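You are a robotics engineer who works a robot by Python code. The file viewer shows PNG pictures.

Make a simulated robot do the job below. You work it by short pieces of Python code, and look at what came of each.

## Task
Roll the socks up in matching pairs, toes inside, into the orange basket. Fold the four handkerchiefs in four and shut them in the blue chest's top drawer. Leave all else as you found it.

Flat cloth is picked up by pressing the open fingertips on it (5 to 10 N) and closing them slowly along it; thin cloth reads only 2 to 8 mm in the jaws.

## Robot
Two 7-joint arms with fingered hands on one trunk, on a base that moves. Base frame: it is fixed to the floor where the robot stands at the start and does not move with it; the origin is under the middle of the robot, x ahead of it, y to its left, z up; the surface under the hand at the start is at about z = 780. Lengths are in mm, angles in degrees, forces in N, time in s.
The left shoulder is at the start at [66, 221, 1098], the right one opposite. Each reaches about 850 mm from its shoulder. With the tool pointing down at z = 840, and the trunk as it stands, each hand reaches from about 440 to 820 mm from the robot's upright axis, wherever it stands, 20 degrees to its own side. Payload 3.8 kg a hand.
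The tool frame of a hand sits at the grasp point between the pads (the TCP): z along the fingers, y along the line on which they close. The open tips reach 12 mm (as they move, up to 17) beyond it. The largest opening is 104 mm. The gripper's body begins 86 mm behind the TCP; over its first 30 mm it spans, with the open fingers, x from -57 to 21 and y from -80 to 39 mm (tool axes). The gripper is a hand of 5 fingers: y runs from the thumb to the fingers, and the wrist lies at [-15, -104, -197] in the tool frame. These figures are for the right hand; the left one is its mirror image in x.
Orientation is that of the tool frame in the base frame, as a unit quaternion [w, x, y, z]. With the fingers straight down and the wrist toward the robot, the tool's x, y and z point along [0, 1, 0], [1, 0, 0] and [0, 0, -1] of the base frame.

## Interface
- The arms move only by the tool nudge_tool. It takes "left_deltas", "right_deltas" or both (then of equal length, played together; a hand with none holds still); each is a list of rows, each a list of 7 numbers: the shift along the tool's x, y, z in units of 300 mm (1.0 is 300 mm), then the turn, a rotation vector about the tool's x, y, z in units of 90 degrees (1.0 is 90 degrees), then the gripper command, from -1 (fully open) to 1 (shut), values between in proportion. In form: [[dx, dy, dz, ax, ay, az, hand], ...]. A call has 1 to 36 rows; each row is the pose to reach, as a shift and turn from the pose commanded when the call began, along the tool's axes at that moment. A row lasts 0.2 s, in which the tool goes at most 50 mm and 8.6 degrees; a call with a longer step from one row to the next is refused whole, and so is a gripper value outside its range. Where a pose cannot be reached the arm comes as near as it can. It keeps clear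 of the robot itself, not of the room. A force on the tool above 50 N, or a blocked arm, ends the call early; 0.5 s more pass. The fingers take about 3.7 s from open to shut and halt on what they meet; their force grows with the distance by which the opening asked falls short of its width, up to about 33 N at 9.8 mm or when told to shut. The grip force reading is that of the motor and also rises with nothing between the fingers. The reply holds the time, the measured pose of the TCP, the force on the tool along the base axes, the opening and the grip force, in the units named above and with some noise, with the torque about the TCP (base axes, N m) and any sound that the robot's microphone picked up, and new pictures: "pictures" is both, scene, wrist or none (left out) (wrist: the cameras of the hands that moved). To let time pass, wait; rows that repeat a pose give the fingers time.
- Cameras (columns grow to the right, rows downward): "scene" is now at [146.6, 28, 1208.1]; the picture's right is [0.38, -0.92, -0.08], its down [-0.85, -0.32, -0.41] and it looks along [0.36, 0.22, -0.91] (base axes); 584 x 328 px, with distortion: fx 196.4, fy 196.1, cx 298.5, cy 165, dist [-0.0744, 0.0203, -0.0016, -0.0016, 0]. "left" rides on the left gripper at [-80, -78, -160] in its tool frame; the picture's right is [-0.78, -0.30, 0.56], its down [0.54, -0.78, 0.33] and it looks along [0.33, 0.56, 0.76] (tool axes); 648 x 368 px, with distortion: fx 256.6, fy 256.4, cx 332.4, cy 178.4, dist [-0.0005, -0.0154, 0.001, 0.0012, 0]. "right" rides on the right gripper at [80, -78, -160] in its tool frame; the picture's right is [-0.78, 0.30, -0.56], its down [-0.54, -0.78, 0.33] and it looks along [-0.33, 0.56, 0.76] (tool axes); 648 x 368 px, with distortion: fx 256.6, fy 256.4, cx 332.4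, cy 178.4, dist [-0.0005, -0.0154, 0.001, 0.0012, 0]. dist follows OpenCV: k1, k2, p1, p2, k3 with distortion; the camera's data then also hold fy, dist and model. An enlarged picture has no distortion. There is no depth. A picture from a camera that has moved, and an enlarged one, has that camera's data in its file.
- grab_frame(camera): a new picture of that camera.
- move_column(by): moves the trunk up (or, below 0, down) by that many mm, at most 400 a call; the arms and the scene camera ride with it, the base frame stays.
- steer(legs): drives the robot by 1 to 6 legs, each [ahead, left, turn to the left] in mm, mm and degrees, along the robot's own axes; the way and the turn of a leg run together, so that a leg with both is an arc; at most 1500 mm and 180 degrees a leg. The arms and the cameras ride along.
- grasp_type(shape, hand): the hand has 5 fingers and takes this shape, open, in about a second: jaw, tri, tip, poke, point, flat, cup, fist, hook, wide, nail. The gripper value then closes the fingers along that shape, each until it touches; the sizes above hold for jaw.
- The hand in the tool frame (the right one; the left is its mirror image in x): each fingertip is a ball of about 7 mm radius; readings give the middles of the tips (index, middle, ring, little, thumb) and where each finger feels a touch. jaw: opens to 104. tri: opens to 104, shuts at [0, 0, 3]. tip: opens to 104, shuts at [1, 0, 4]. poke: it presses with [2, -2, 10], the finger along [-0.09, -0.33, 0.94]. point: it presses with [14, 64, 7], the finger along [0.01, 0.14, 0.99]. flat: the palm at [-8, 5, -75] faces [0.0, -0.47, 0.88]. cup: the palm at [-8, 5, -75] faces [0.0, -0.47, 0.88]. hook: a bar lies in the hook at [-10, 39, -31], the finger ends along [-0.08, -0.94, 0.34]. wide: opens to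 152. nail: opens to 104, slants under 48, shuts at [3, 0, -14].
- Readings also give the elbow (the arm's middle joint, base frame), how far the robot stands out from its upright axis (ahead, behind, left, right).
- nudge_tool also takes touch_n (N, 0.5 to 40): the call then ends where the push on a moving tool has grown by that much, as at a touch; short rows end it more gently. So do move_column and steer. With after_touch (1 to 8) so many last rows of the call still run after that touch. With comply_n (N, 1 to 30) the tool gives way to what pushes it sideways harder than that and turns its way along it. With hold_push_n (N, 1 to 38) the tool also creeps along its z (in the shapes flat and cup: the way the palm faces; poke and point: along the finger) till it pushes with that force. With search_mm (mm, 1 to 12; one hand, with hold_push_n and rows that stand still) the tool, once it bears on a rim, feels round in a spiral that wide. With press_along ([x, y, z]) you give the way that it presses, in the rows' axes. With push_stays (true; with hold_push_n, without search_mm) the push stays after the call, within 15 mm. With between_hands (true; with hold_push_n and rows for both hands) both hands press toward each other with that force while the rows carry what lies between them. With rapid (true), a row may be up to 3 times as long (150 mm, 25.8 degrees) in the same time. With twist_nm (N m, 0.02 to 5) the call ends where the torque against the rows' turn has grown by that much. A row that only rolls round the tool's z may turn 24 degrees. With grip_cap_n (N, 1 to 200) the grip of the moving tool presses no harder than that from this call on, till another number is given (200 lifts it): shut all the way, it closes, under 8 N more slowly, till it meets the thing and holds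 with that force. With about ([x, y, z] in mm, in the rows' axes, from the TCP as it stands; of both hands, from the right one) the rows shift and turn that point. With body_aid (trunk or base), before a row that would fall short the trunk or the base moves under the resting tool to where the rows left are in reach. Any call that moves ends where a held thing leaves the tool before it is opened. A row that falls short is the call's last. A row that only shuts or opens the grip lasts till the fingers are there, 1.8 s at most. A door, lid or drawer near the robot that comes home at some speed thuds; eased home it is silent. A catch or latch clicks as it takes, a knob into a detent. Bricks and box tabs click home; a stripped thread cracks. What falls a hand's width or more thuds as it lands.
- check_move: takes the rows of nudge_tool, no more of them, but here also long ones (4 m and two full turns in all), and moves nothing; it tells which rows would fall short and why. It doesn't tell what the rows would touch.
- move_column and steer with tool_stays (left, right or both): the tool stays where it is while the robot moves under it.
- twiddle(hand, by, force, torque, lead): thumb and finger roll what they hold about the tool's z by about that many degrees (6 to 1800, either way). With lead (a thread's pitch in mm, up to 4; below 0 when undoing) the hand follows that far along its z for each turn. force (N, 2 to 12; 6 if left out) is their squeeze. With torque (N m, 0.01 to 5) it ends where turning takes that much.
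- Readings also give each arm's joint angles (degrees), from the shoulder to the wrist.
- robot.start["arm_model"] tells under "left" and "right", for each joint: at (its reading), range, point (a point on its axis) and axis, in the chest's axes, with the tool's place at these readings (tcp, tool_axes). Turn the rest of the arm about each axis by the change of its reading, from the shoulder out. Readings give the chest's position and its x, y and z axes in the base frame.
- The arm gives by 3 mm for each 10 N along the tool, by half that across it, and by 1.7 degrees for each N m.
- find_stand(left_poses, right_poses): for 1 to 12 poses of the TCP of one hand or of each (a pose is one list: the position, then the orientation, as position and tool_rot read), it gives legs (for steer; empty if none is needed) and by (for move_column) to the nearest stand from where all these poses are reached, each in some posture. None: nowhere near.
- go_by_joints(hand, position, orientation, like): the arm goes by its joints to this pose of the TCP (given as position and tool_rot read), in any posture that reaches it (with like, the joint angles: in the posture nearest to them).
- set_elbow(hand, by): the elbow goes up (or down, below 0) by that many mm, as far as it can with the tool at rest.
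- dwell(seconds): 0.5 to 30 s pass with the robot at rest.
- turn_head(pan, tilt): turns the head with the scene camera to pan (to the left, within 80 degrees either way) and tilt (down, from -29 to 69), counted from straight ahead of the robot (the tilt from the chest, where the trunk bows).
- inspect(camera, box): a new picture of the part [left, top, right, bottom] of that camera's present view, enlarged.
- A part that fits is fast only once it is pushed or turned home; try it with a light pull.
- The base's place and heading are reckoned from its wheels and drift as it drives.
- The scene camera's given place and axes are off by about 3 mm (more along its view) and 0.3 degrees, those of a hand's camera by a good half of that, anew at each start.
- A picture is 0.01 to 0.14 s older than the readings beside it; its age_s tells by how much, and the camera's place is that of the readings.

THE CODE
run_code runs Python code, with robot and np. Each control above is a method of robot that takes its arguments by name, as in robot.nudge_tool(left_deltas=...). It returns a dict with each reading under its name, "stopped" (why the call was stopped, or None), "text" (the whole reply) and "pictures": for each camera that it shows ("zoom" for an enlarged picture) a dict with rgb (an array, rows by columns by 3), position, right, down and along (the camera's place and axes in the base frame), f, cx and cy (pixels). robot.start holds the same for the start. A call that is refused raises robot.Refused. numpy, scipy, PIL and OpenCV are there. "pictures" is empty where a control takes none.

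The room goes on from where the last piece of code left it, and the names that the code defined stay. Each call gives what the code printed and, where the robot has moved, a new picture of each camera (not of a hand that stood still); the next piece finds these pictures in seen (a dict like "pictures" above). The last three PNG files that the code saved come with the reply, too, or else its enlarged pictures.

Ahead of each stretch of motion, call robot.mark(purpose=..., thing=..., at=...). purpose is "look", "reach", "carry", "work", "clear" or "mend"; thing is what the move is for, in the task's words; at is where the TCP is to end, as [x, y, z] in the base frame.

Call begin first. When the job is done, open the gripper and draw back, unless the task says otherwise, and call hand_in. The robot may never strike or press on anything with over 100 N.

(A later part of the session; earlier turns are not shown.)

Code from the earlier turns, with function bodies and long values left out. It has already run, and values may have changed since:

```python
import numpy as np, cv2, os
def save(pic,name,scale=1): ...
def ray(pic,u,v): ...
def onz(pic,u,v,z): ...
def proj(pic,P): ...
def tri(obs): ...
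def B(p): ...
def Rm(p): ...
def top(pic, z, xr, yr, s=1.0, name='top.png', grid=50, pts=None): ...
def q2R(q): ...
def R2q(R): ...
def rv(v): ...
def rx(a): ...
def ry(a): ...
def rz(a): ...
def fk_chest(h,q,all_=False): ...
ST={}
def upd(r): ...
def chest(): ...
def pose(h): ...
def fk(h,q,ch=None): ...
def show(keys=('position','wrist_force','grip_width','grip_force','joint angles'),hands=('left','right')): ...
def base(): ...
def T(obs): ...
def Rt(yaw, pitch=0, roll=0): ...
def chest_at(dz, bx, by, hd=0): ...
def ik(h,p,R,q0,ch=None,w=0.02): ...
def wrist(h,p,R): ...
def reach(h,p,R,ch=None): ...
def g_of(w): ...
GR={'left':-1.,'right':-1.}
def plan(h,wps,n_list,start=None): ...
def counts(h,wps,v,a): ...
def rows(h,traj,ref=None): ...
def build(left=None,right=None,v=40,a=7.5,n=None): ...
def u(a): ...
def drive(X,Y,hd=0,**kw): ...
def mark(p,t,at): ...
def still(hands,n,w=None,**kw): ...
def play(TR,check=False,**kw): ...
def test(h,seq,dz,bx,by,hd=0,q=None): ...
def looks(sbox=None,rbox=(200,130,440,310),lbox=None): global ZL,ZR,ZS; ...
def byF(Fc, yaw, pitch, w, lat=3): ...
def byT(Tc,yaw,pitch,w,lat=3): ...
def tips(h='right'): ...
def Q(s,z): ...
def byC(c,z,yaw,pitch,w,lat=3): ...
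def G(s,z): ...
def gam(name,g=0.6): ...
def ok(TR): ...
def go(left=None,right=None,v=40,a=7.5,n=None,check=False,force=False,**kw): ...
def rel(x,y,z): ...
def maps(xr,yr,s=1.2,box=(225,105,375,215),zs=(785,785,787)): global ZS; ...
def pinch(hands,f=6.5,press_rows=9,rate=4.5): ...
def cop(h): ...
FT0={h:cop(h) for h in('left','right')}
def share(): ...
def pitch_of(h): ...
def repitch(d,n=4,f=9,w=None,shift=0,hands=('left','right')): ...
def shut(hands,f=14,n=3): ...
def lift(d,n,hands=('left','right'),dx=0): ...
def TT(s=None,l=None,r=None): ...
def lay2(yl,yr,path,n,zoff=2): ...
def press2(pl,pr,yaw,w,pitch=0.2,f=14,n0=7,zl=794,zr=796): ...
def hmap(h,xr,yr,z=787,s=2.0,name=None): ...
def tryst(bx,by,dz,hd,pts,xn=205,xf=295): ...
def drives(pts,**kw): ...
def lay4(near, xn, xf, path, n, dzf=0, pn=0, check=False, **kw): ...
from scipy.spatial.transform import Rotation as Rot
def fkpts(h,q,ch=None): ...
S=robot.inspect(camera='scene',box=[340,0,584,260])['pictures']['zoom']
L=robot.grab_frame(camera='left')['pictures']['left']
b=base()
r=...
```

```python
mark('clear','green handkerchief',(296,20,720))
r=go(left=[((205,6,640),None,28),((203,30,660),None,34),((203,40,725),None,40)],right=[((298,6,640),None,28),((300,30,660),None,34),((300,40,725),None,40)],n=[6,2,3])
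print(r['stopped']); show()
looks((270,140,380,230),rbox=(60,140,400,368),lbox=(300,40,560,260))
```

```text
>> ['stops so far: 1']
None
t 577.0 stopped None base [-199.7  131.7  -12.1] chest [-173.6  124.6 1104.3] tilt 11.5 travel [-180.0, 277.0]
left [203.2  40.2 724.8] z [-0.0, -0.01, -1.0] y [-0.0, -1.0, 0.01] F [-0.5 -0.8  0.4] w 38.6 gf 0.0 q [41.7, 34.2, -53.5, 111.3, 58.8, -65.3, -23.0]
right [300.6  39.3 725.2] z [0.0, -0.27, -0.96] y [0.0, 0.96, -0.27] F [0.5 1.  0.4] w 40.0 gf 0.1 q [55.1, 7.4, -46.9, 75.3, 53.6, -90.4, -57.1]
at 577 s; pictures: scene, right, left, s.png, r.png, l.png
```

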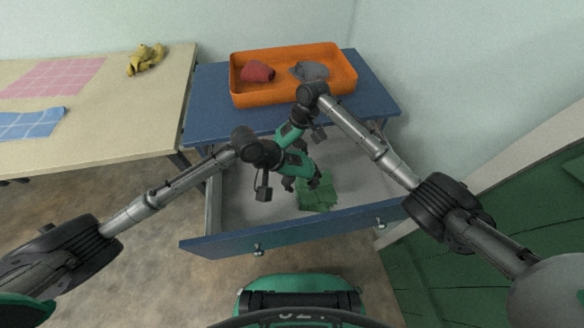

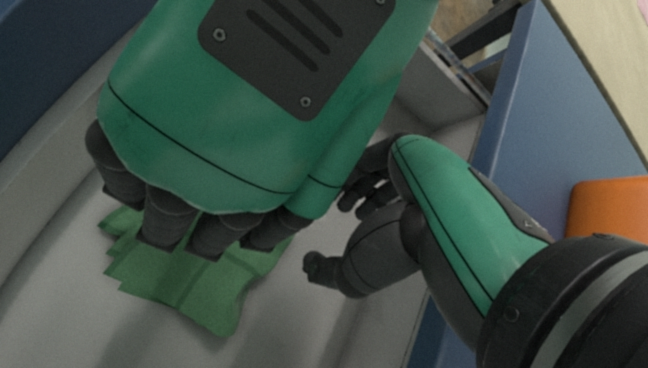

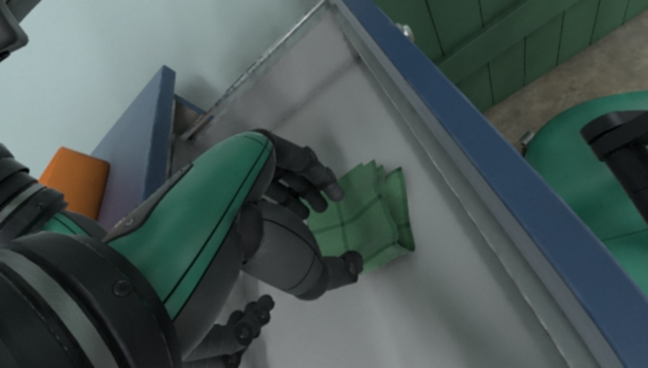

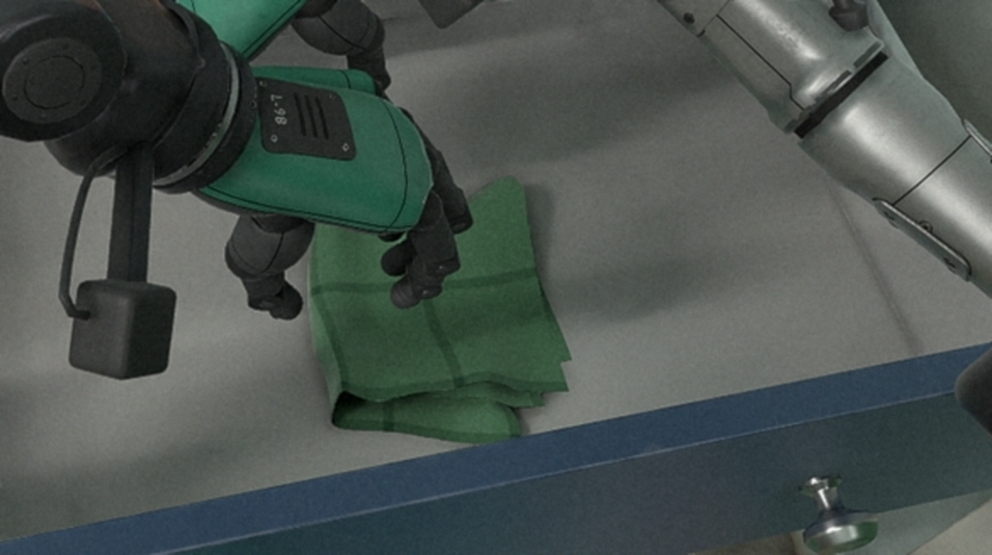

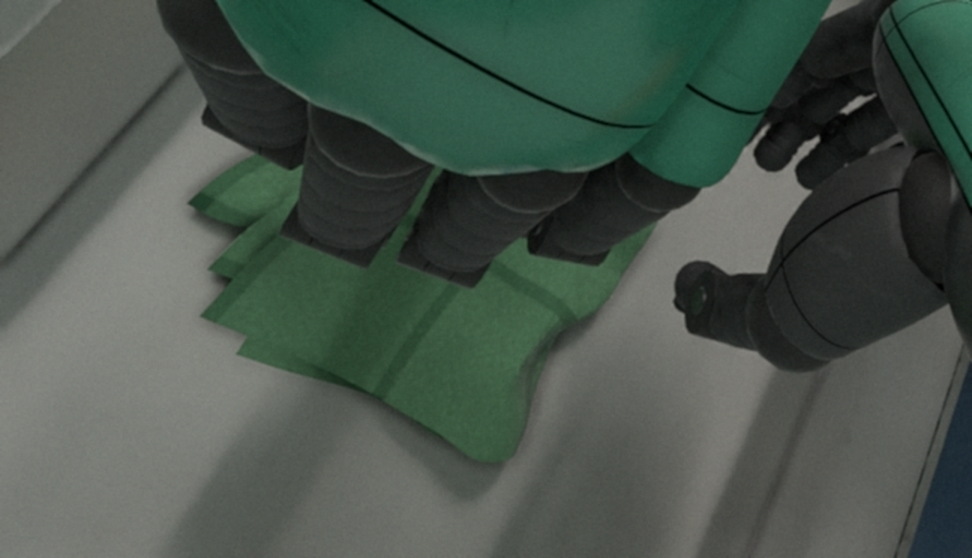

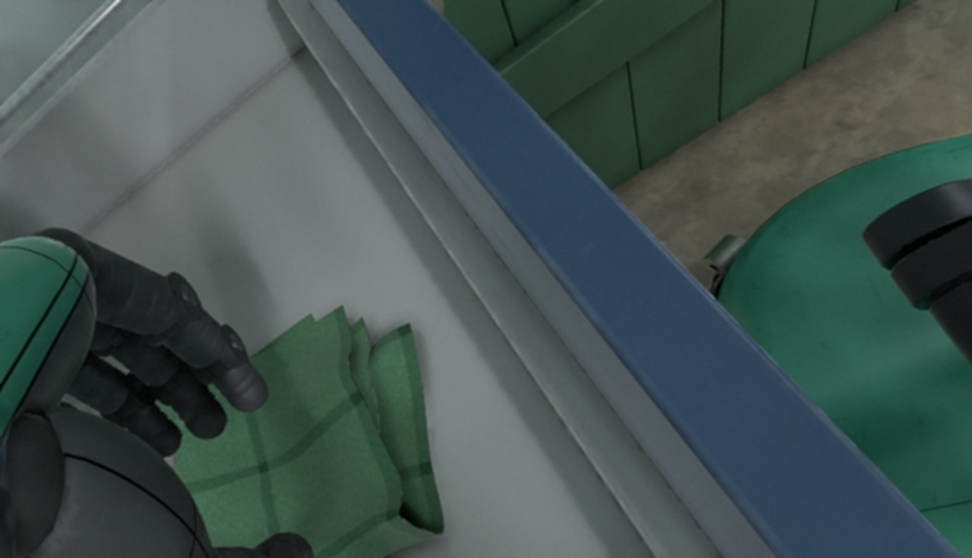

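```python
print('c1',TT(s=(571,359),l=(310,315),r=(237,353)))
print('c2',TT(s=(567,389),l=(342,305),r=(201,317)))
print('c3',TT(s=(543,404),l=(363,318),r=(209,269)))
print('c4',TT(l=(409,323),r=(189,203)))
print('Mr',TT(s=(513,177),r=(495,461)))
print('ridge near top',TT(s=(341,392),l=(400,514)),' bottom',TT(s=(333,425),l=(442,530)))
maps((130,360),(-160,70),s=2.0,box=(270,140,380,230),zs=(620,620,620)); gam('a.png',0.7)
```

```text
c1 (array([200.5, -91.7, 590.4]), [3.1, 2.3, 2.9])
c2 (array([182.3, -83.6, 592.5]), [2.3, 1.3, 2.6])
c3 (array([174.9, -66.4, 597. ]), [2.5, 1.0, 2.6])
c4 (array([156.5, -44.8, 603.7]), [0.6, 0.6])
Mr (array([308.3, -88.2, 614.3]), [2.0, 2.0])
ridge near top (array([197.1,  39.5, 617.3]), [1.1, 1.1])  bottom (array([191.8,  44.8, 584.5]), [0.9, 0.9])
at 577 s; pictures: a.png
```

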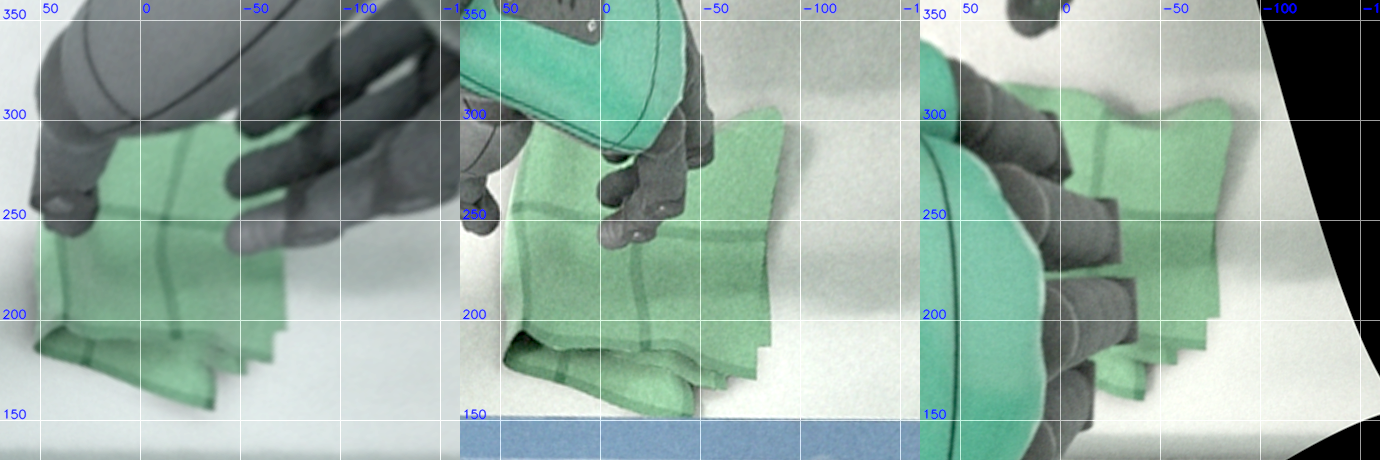

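```python
qr=ST['right_joint angles']
for p,R in [((240,-20,720),Rt(115,5)),((186,-60,640),Rt(134,0)),((186,-60,596),Rt(134,0)),((172,-46,596),Rt(134,0))]:
    A=ik('right',np.array(p,float),R,qr); qr=A[0]
    print(np.round(A[0]),round(float(A[1]),2),np.round(A[3]),int(reach('right',np.array(p,float),R)))
    print(fkpts('right',A[0])[3:7].round(0).tolist())
r=go(left=[((203,80,790),None,40),((230,220,860),Rt(-60,0),46),((230,220,860),None,46)],right=[((300,39,730),None,40),((230,-30,700),Rt(122,3),46),((186,-60,640),Rt(134,0),46)],n=[3,6,4],check=True)
```

```text
[  49.   19.  -42.   83.   70. -100.  -84.] 0.0 [ -13. -213.  885.] 502
[[-13.0, -213.0, 885.0], [92.0, -184.0, 882.0], [290.0, -92.0, 926.0], [278.0, -66.0, 879.0]]
[  44.   23.  -46.   77.   73. -101. -110.] 0.0 [ -41. -228.  873.] 521
[[-41.0, -228.0, 873.0], [62.0, -207.0, 846.0], [269.0, -125.0, 837.0], [246.0, -101.0, 793.0]]
[  43.   21.  -48.   69.   70.  -97. -115.] 0.0 [ -38. -215.  868.] 544
[[-38.0, -215.0, 868.0], [62.0, -199.0, 828.0], [269.0, -125.0, 793.0], [246.0, -101.0, 749.0]]
[  41.   21.  -48.   73.   70.  -96. -112.] 0.0 [ -49. -216.  863.] 532
[[-49.0, -216.0, 863.0], [51.0, -194.0, 824.0], [255.0, -111.0, 793.0], [232.0, -87.0, 749.0]]
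13 rows: ['every row is in reach']
at 577 s; pictures: scene
```

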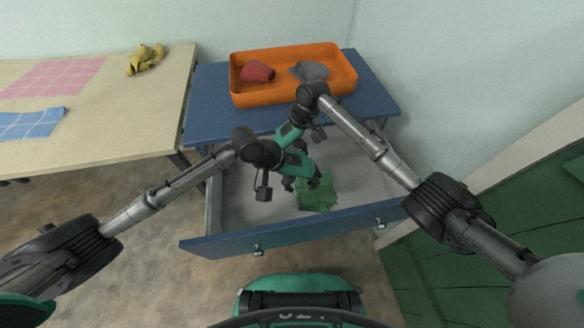

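```python
mark('mend','green handkerchief: bring the corners together',(186,-60,596))
r=robot.grasp_type(shape='tip',hand='right'); upd(r); GR['right']=-1
r=go(left=[((203,140,765),None,40),((230,250,850),Rt(-65,0),46),((230,250,850),None,46)],right=[((300,30,728),None,85),((235,-35,700),Rt(122,3),55),((186,-60,632),Rt(134,0),46)],n=[3,6,4])
print(r['stopped']); show(); print(tips('right')); FT0['right']=cop('right')
p=robot.inspect(camera='right',box=[200,100,440,330])['pictures']['zoom']; save(p,'r.png',1.5); gam('r.png',0.7)
top(p,589,(130,260),(-130,10),4,'a.png',20); gam('a.png',0.7)
looks((270,140,380,230),rbox=None); gam('s.png',0.7)
```

```text
>> ['stops so far: 1']
None
t 581.0 stopped None base [-199.7  131.7  -12.1] chest [-173.6  124.6 1104.3] tilt 11.5 travel [-180.0, 277.0]
left [229.3 249.5 850.6] z [0.0, 0.01, -1.0] y [0.42, -0.91, -0.01] F [-0.3 -0.4  0.7] w 45.0 gf 0.0 q [25.9, 89.1, -24.0, 135.6, 87.4, -47.4, -8.7]
right [186.  -60.  631.9] z [-0.0, 0.01, -1.0] y [-0.7, 0.72, 0.01] F [0.4 1.  0.6] w 46.5 gf 0.0 q [43.8, 23.1, -46.3, 75.7, 73.0, -100.4, -110.9]
[[165.1 -38.2 628.9]
 [195.  -57.1 678.8]
 [208.8 -47.4 686.4]
 [218.  -40.9 694.1]
 [207.2 -82.  628. ]]
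at 581 s; pictures: scene, right, left, r.png, a.png, s.png
```

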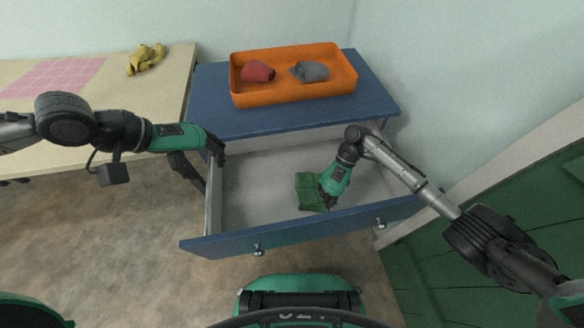

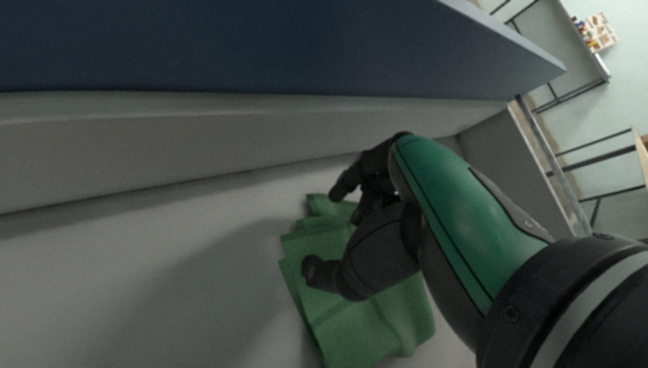

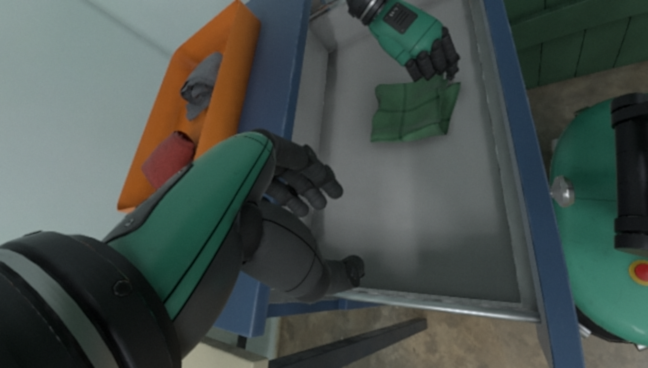

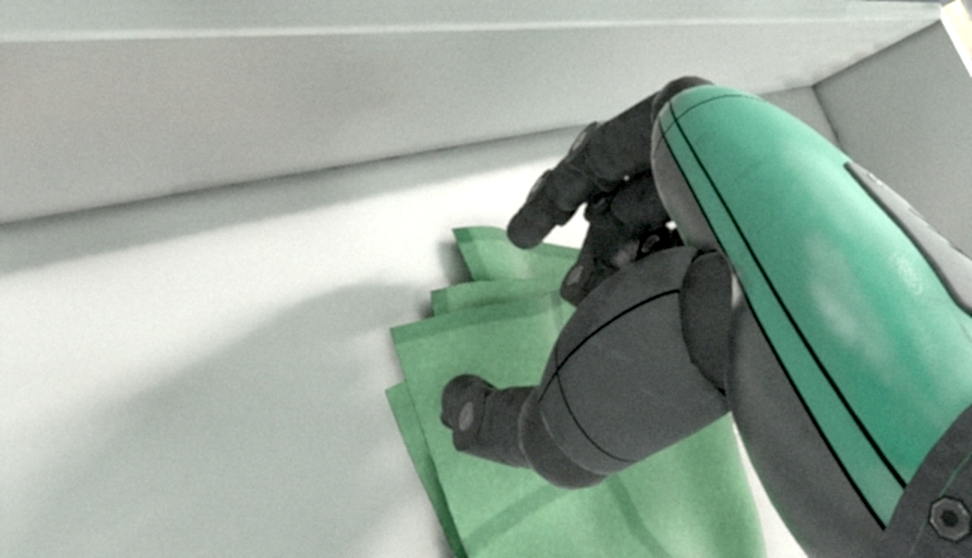

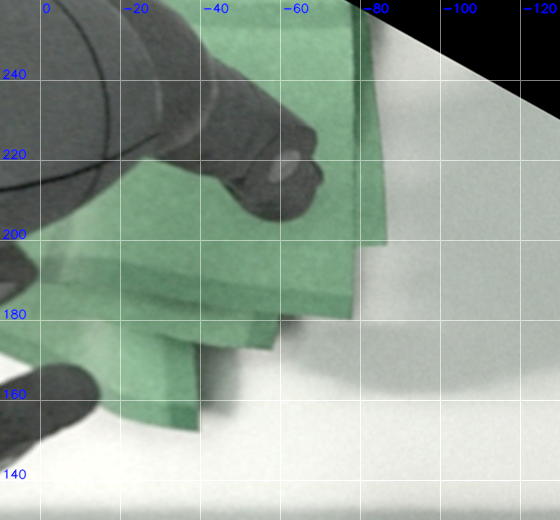

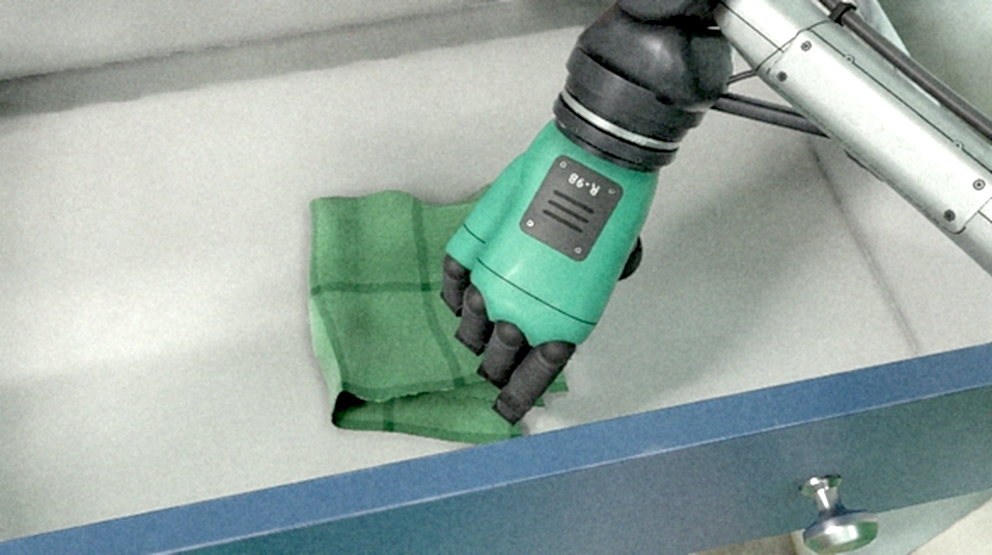

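```python
r=go(right=[((182,-54,603),Rt(134,1.0),46)],n=[4]); print(r['stopped']); show(hands=('right',))
r=still(['right'],6,hold_push_n=7); print(r['stopped']); share(); show(hands=('right',)); print(tips('right'))
p=robot.inspect(camera='right',box=[220,120,420,310])['pictures']['zoom']; save(p,'r.png',1.5); gam('r.png',0.7)
top(p,587,(130,260),(-130,10),4,'a.png',20); gam('a.png',0.7)
```

```text
>> ['right_touch: [[3.8, 32.3, 11.5], -, -, -, -]', 'stops so far: 1']
None
t 582.2 stopped None base [-199.7  131.7  -12.1] chest [-173.7  124.7 1104.4] tilt 11.5 travel [-180.0, 277.0]
right [181.6 -53.8 602.6] z [0.01, -0.02, -1.0] y [-0.69, 0.72, -0.02] F [0.3 0.3 2. ] w 46.5 gf 0.0 q [42.6, 21.7, -48.2, 73.0, 70.1, -96.8, -112.2]
  >> ['right_touch: [[2.8, 32.2, 12.0], -, -, -, -]', 'stops so far: 1']
None
right [182.6 -53.3 602.7] Fz 4.5 CoP tool x,y [-3.7 36.8] tips z [598.9 649.6 657.2 599.6]
t 583.9 stopped None base [-199.7  131.7  -12.1] chest [-173.9  124.8 1104.3] tilt 11.5 travel [-180.0, 277.0]
right [182.6 -53.3 602.7] z [0.01, -0.01, -1.0] y [-0.69, 0.72, -0.02] F [0.1 0.4 5.1] w 46.1 gf 0.1 q [42.8, 21.5, -48.2, 72.7, 70.2, -96.8, -112.4]
[[161.8 -31.5 598.9]
 [190.9 -49.3 649.6]
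 [204.7 -39.5 657.2]
 [213.8 -32.8 664.8]
 [203.8 -75.5 599.6]]
at 584 s; pictures: scene, right, r.png, a.png
```

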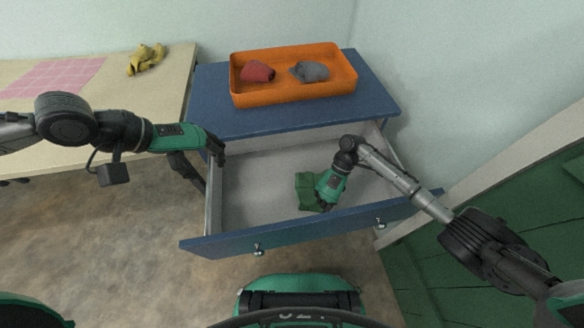

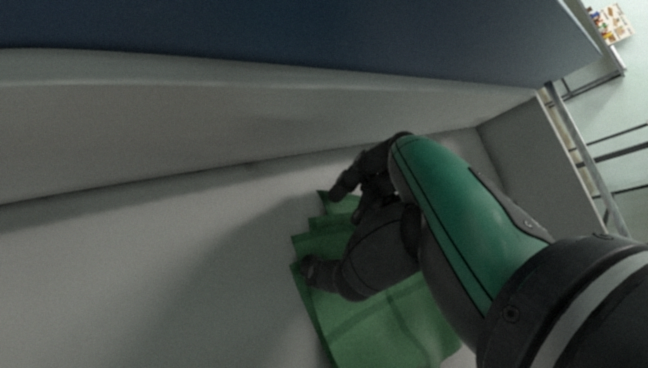

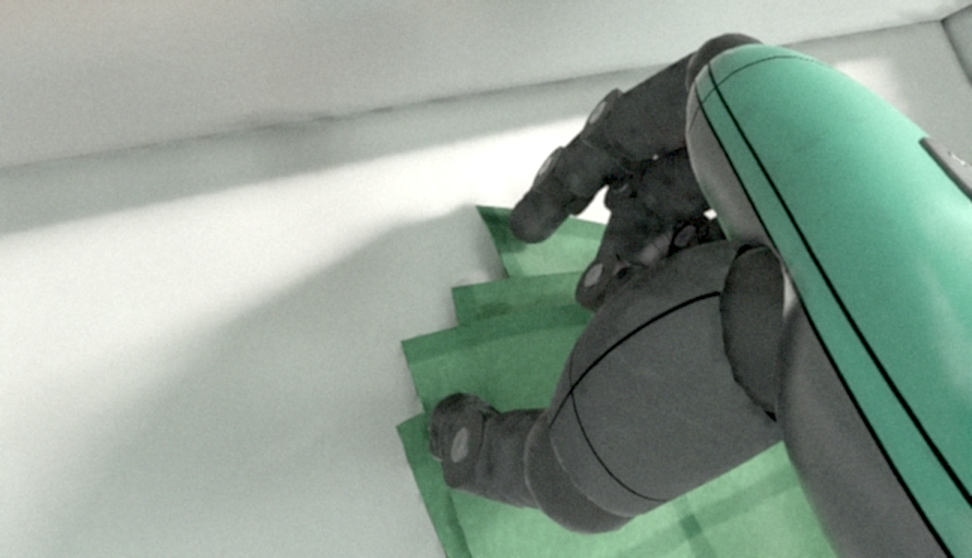

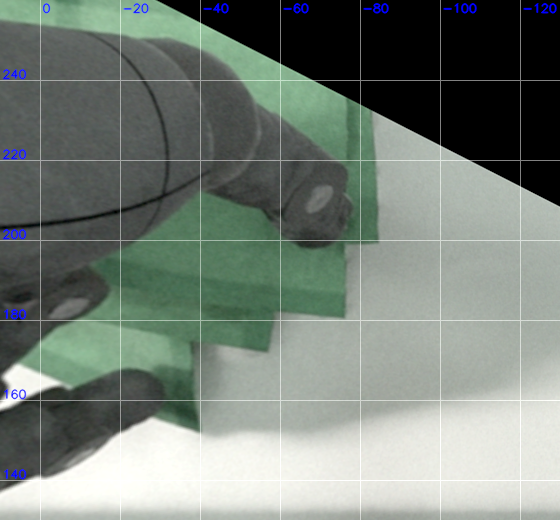

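```python
r=go(right=[(None,Rt(134,-1.2),46)],n=[3],hold_push_n=8); print(r['stopped']); share()
p0,_=pose('right'); d=u(134); d=np.array([d[0],d[1],0])
r=go(right=[(p0+d*3,None,26),(p0+d*10,None,26),(p0+d*10,None,26)],n=[1,3,1],hold_push_n=7); print(r['stopped']); share(); show(hands=('right',)); print(tips('right'))
p=robot.inspect(camera='right',box=[220,120,420,310])['pictures']['zoom']; save(p,'r.png',1.5); gam('r.png',0.7)
top(p,592,(130,260),(-130,10),4,'a.png',20); gam('a.png',0.7)
looks((270,140,380,230),rbox=None); gam('s.png',0.7)
```

```text
>> ['stops so far: 1']
None
right [182.8 -53.6 603.1] Fz 9.3 CoP tool x,y [  3.  -29.4] tips z [599.6 650.  657.7 599.4]
  >> ['stops so far: 1']
None
right [175.  -46.3 601.6] Fz 1.6 CoP tool x,y [22.6 30.5] tips z [600.8 653.3 661.4 600.8]
t 586.7 stopped None base [-199.7  131.7  -12.1] chest [-173.7  125.  1104.2] tilt 11.5 travel [-180.0, 277.0]
right [175.  -46.3 601.6] z [-0.01, 0.01, -1.0] y [-0.69, 0.72, 0.01] F [0.5 0.8 2.2] w 15.7 gf 4.3 q [41.8, 21.4, -47.9, 73.3, 71.0, -96.9, -112.2]
[[170.5 -44.6 600.8]
 [184.1 -43.1 653.3]
 [198.9 -34.7 661.4]
 [206.5 -26.6 667.8]
 [182.7 -54.3 600.8]]
at 587 s; pictures: scene, right, r.png, a.png, s.png
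```

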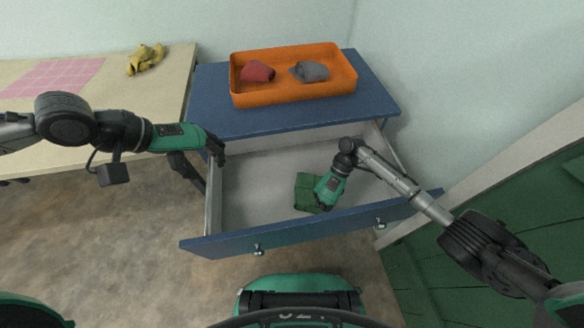

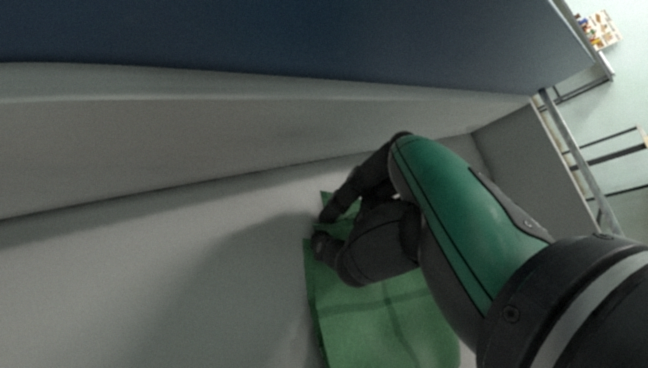

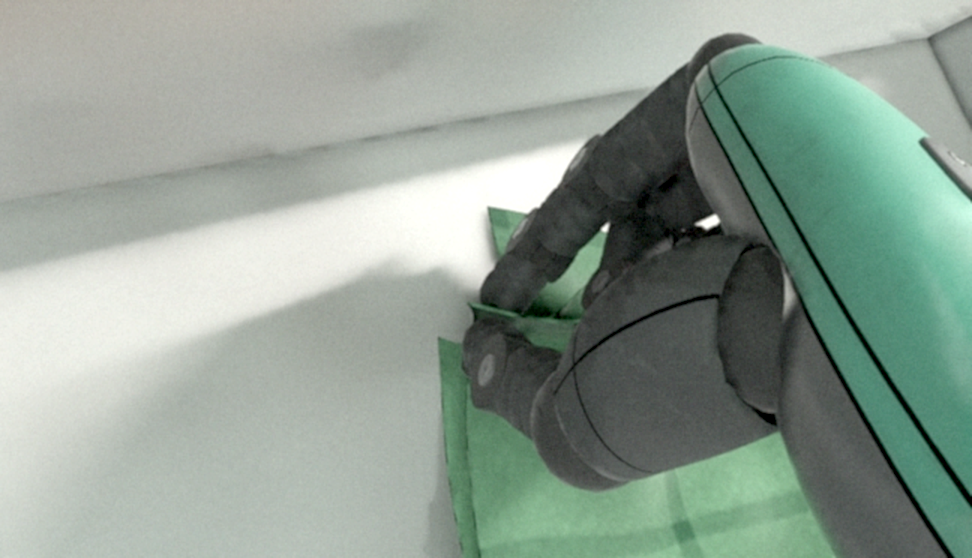

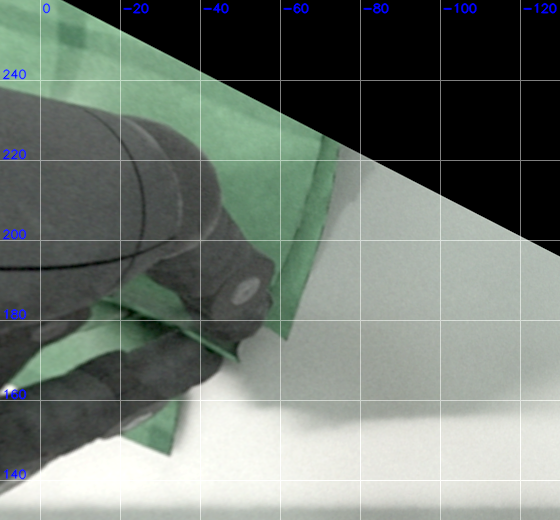

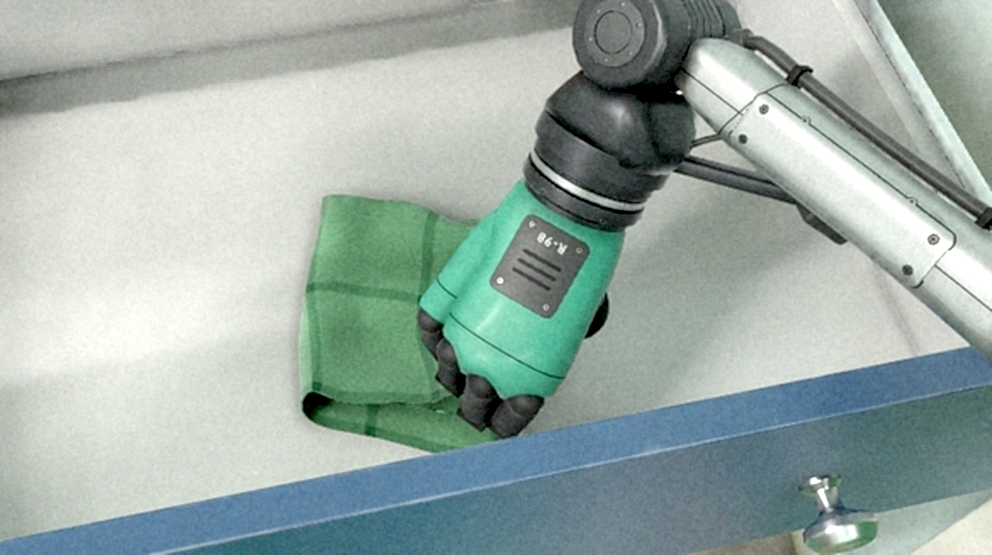

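```python
GR['right']=g_of(20)
r=go(right=[((171,-42,614),None,20),((169,-40,618),None,44),((200,-55,660),Rt(125,0),46)],n=[2,5,3]); print(r['stopped']); show(hands=('right',)); print(tips('right'))
p=robot.inspect(camera='right',box=[200,120,440,350])['pictures']['zoom']; save(p,'r.png',1.5); gam('r.png',0.7)
top(p,593,(130,260),(-110,30),4,'a.png',20); gam('a.png',0.7)
p=robot.inspect(camera='left',box=[340,50,490,160])['pictures']['zoom']; save(p,'l.png',1.5); gam('l.png',0.7)
```

```text
>> ['stops so far: 1']
None
t 590.4 stopped None base [-199.7  131.7  -12.1] chest [-173.6  124.8 1104.2] tilt 11.5 travel [-180.0, 277.0]
right [200.  -54.9 659. ] z [0.0, 0.0, -1.0] y [-0.58, 0.82, 0.0] F [0.2 1.1 0.6] w 45.8 gf 0.0 q [43.6, 23.5, -42.8, 79.6, 73.7, -99.4, -101.1]
[[183.6 -29.9 654.6]
 [208.9 -53.1 706.1]
 [224.4 -46.8 715.1]
 [233.9 -40.7 720.6]
 [217.7 -80.5 656.2]]
at 590 s; pictures: scene, right, r.png, a.png, l.png
```

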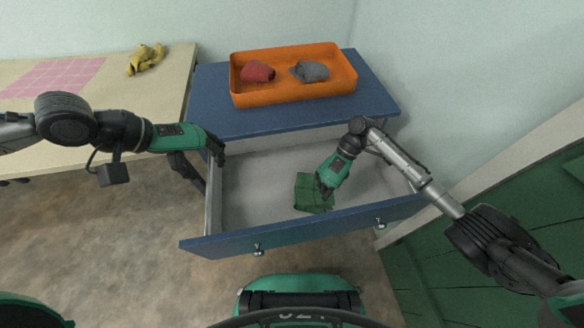

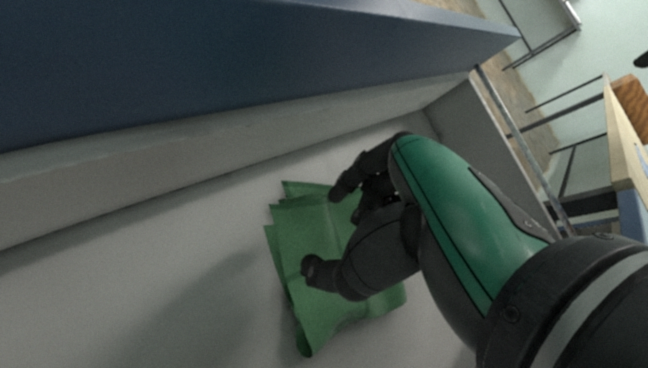

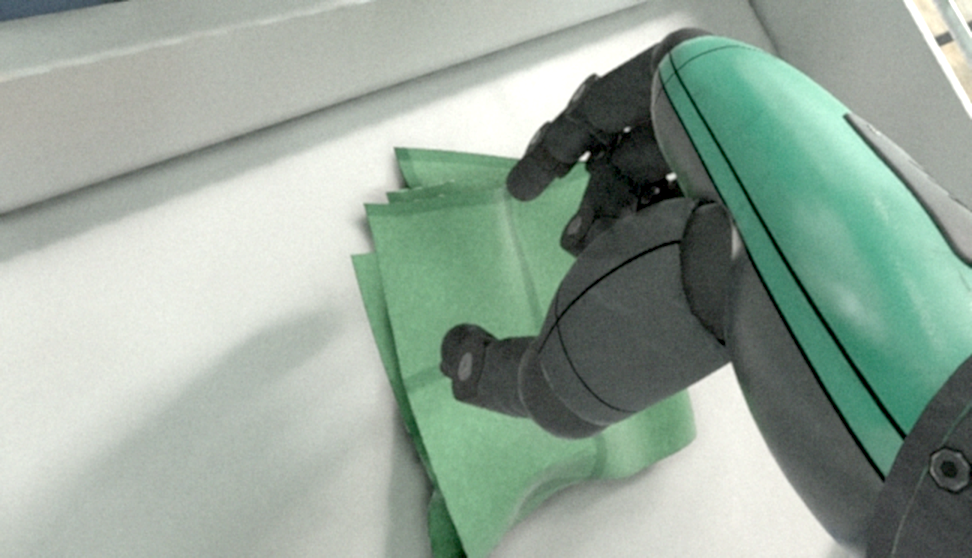

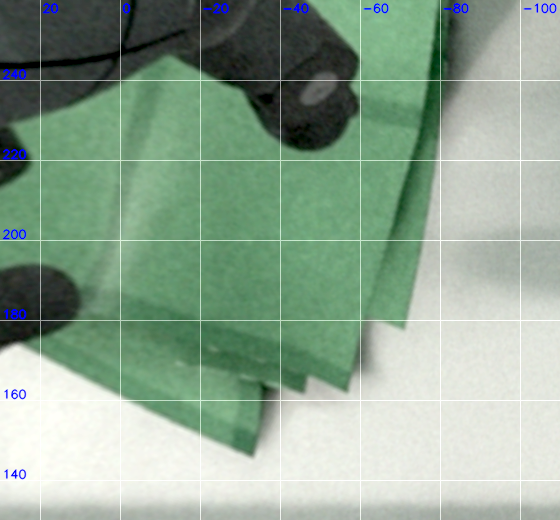

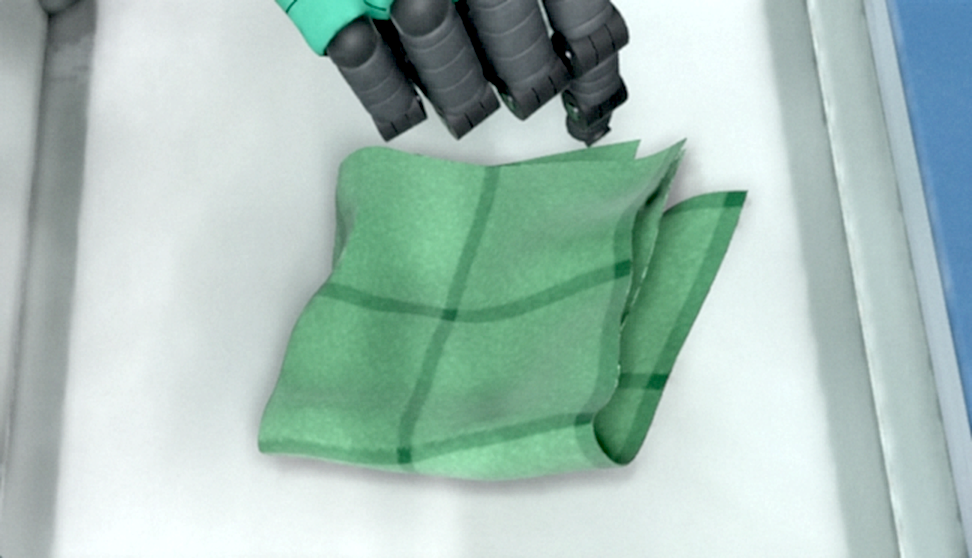

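```python
r=go(right=[((172,-45,622),Rt(132,-0.1),35)],n=[4]); FT0['right']=cop('right')
r=go(right=[((172,-45,603),None,35)],n=[3])
r=still(['right'],5,hold_push_n=11); print(r['stopped']); share(); show(hands=('right',)); print(tips('right'))
p=robot.inspect(camera='right',box=[220,120,420,310])['pictures']['zoom']; save(p,'r.png',1.5); gam('r.png',0.7)
top(p,592,(130,260),(-110,30),4,'a.png',20); gam('a.png',0.7)
```

```text
>> ['stops so far: 1']
  >> ['stops so far: 1']
  >> ['stops so far: 1']
None
right [173.2 -46.  602.8] Fz 11.0 CoP tool x,y [ -5.1 -24.2] tips z [598.8 649.6 657.8 600. ]
t 594.9 stopped None base [-199.7  131.7  -12.1] chest [-174.2  125.  1104.5] tilt 11.5 travel [-180.0, 277.0]
right [173.2 -46.  602.8] z [0.0, -0.0, -1.0] y [-0.67, 0.74, -0.0] F [-0.8  0.4 11.2] w 35.8 gf 0.0 q [40.6, 22.2, -47.2, 75.4, 70.4, -96.0, -109.8]
[[156.3 -26.7 598.8]
 [182.2 -43.5 649.6]
 [195.9 -34.9 657.8]
 [206.9 -26.8 663.5]
 [189.7 -63.9 600. ]]
at 595 s; pictures: scene, right, r.png, a.png
```

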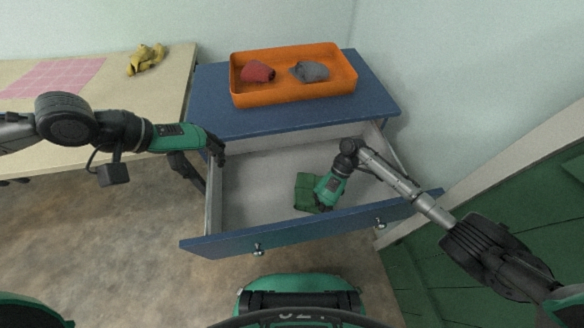

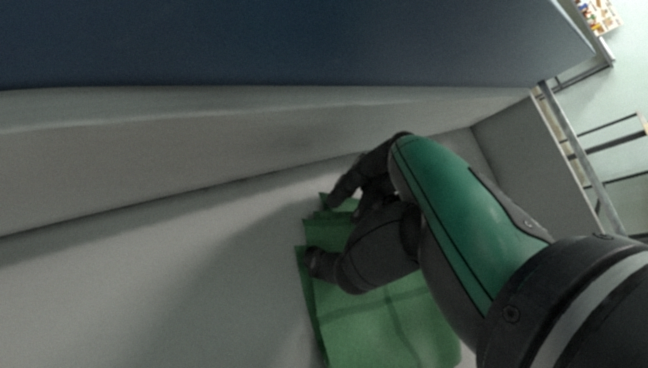

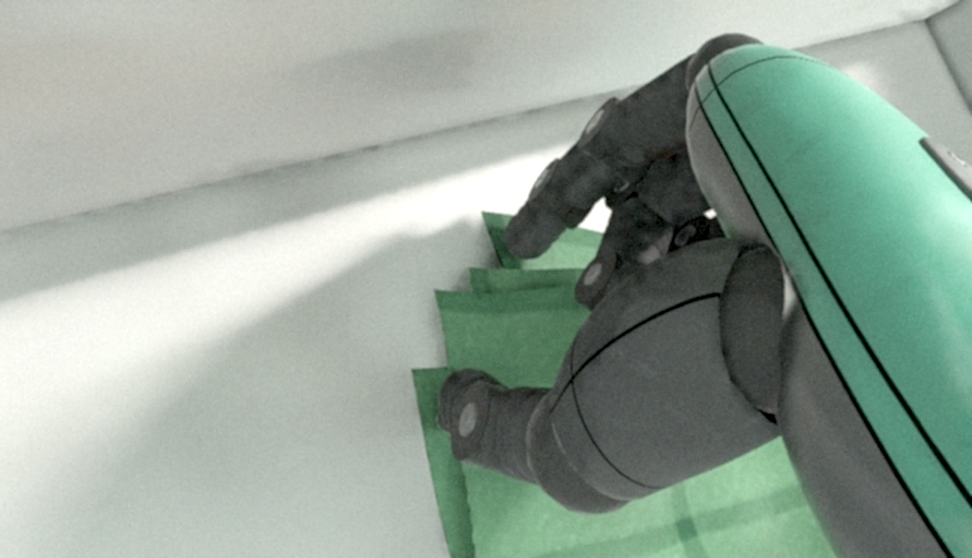

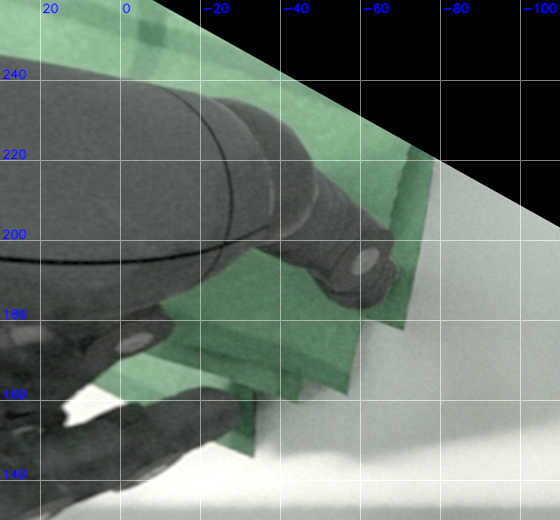

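```python
r=go(right=[(None,Rt(132,1.8),35)],n=[3],hold_push_n=11); print(r['stopped']); share(); print(pitch_of('right')); show(hands=('right',))
```

```text
>> ['right_touch: [[4.2, 16.9, 11.1], -, -, -, -]', 'stops so far: 1']
None
right [173.3 -45.7 601.4] Fz 7.4 CoP tool x,y [ -6.6 -11.8] tips z [598.8 654.3 662.2 599.5]
1.4349359874301064
t 596.0 stopped None base [-199.6  131.7  -12.1] chest [-173.7  124.5 1104.3] tilt 11.5 travel [-180.0, 277.0]
right [173.3 -45.7 601.4] z [0.02, -0.02, -1.0] y [-0.67, 0.74, -0.03] F [0.8 0.4 7.6] w 28.3 gf 2.8 q [40.4, 22.4, -47.6, 76.4, 69.4, -95.4, -109.1]
at 596 s; pictures: scene, right
```

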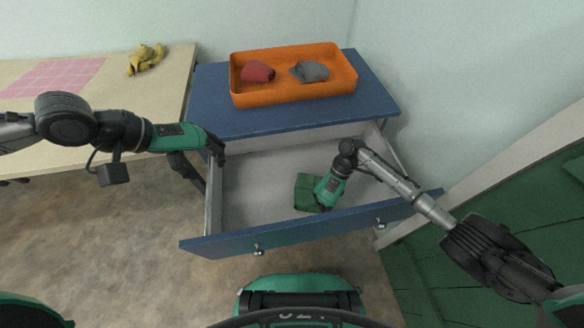

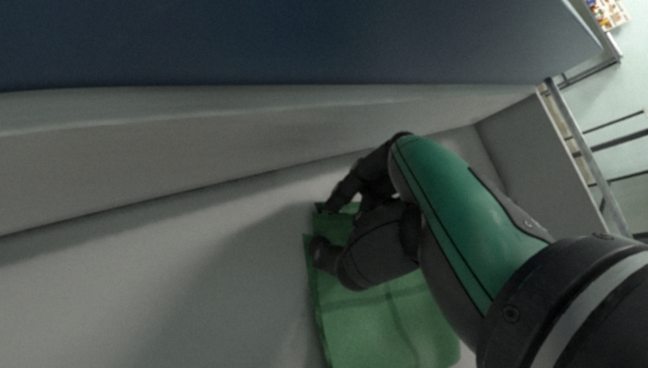

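```python
print(tips('right'))
p=robot.inspect(camera='right',box=[220,120,420,310])['pictures']['zoom']; save(p,'r.png',1.5); gam('r.png',0.7)
top(p,592,(130,260),(-110,30),4,'a.png',20); gam('a.png',0.7)
p=robot.inspect(camera='left',box=[340,50,490,160])['pictures']['zoom']; save(p,'l.png',1.5); gam('l.png',0.7)
```

```text
[[161.8 -33.9 598.8]
 [180.8 -42.3 654.3]
 [196.7 -34.2 662.2]
 [204.2 -26.2 667. ]
 [183.8 -57.3 599.5]]
at 596 s; pictures: r.png, a.png, l.png
```

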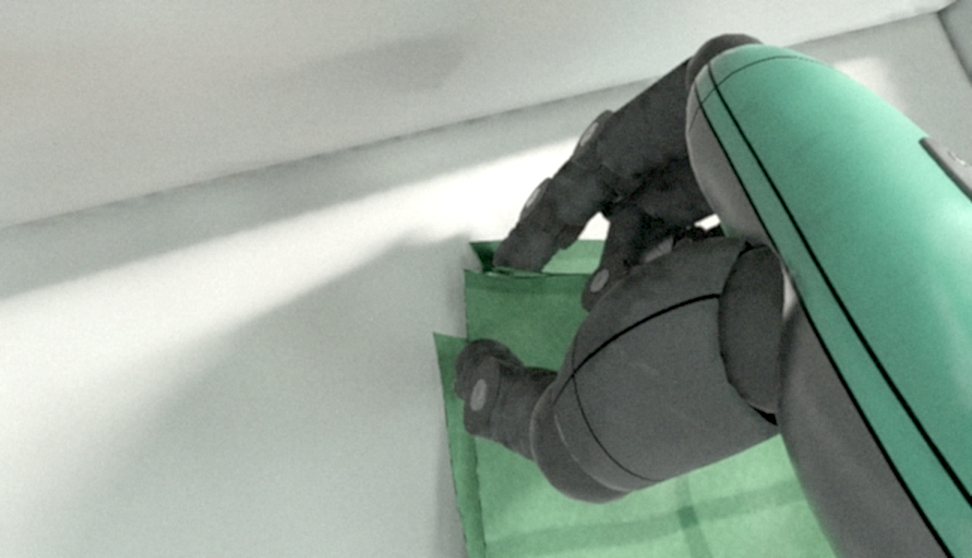

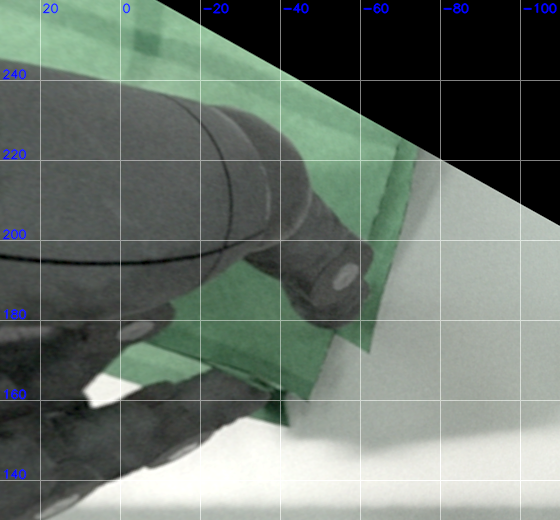

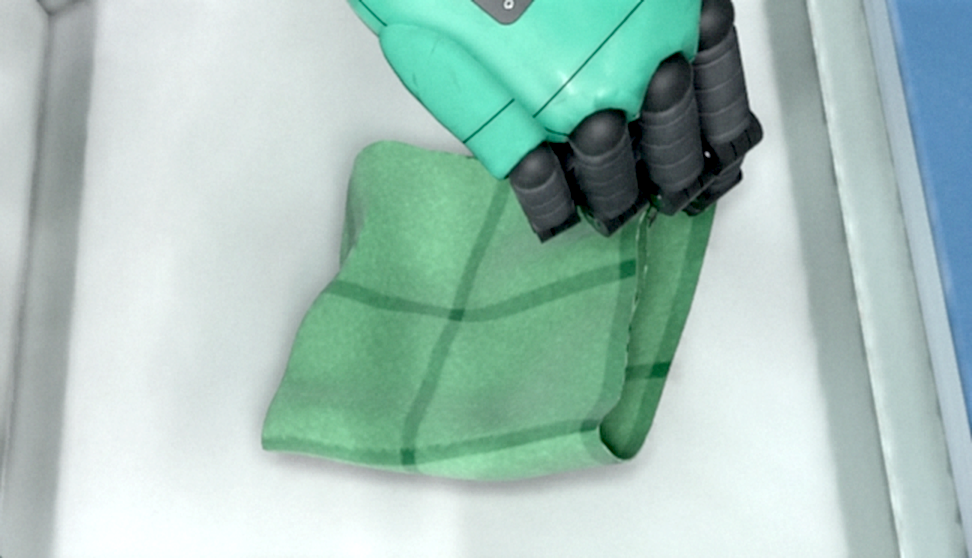

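```python
GR['right']=g_of(30)
r=go(right=[((171,-43,610),Rt(132,0),34),((168,-40,625),None,46),((215,-30,655),Rt(110,0),46)],n=[2,2,3]); print(r['stopped'])
p=robot.inspect(camera='right',box=[200,120,440,350])['pictures']['zoom']
top(p,593,(130,330),(-110,80),3,'a.png',20); gam('a.png',0.7)
p=robot.inspect(camera='left',box=[340,50,490,160])['pictures']['zoom']; save(p,'l.png',1.5); gam('l.png',0.7)
top(p,605,(130,330),(-110,80),3,'b.png',20); gam('b.png',0.7)
for yaw in (90,70,50,30):
    q=ST['right_joint angles']
    for pt in [(238,-10,606),(250,-110,606),(262,-205,606)]:
        A=ik('right',np.array(pt,float),Rt(yaw,0),q); q=A[0]
    print(yaw,np.round(A[0]),round(float(A[1]),2),int(reach('right',np.array(pt,float),Rt(yaw,0))),fkpts('right',A[0])[3:6].round(0).tolist())
```

```text
>> ['stops so far: 1']
None
90 [  47.   26.  -30.   52.   74.  -85. -103.] 0.01 583 [[-34.0, -250.0, 892.0], [61.0, -280.0, 848.0], [277.0, -309.0, 803.0]]
70 [ 36.  28. -21.  65.  70. -77. -84.] 0.0 554 [[-77.0, -252.0, 869.0], [21.0, -281.0, 831.0], [240.0, -308.0, 803.0]]
50 [ 26.  25. -11.  76.  59. -70. -65.] 0.0 524 [[-115.0, -234.0, 844.0], [-14.0, -262.0, 813.0], [206.0, -295.0, 803.0]]
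30 [ 18.  17.  -1.  86.  43. -65. -48.] 0.0 495 [[-140.0, -193.0, 821.0], [-39.0, -224.0, 796.0], [179.0, -270.0, 803.0]]
at 598 s; pictures: scene, right, a.png, l.png, b.png
```

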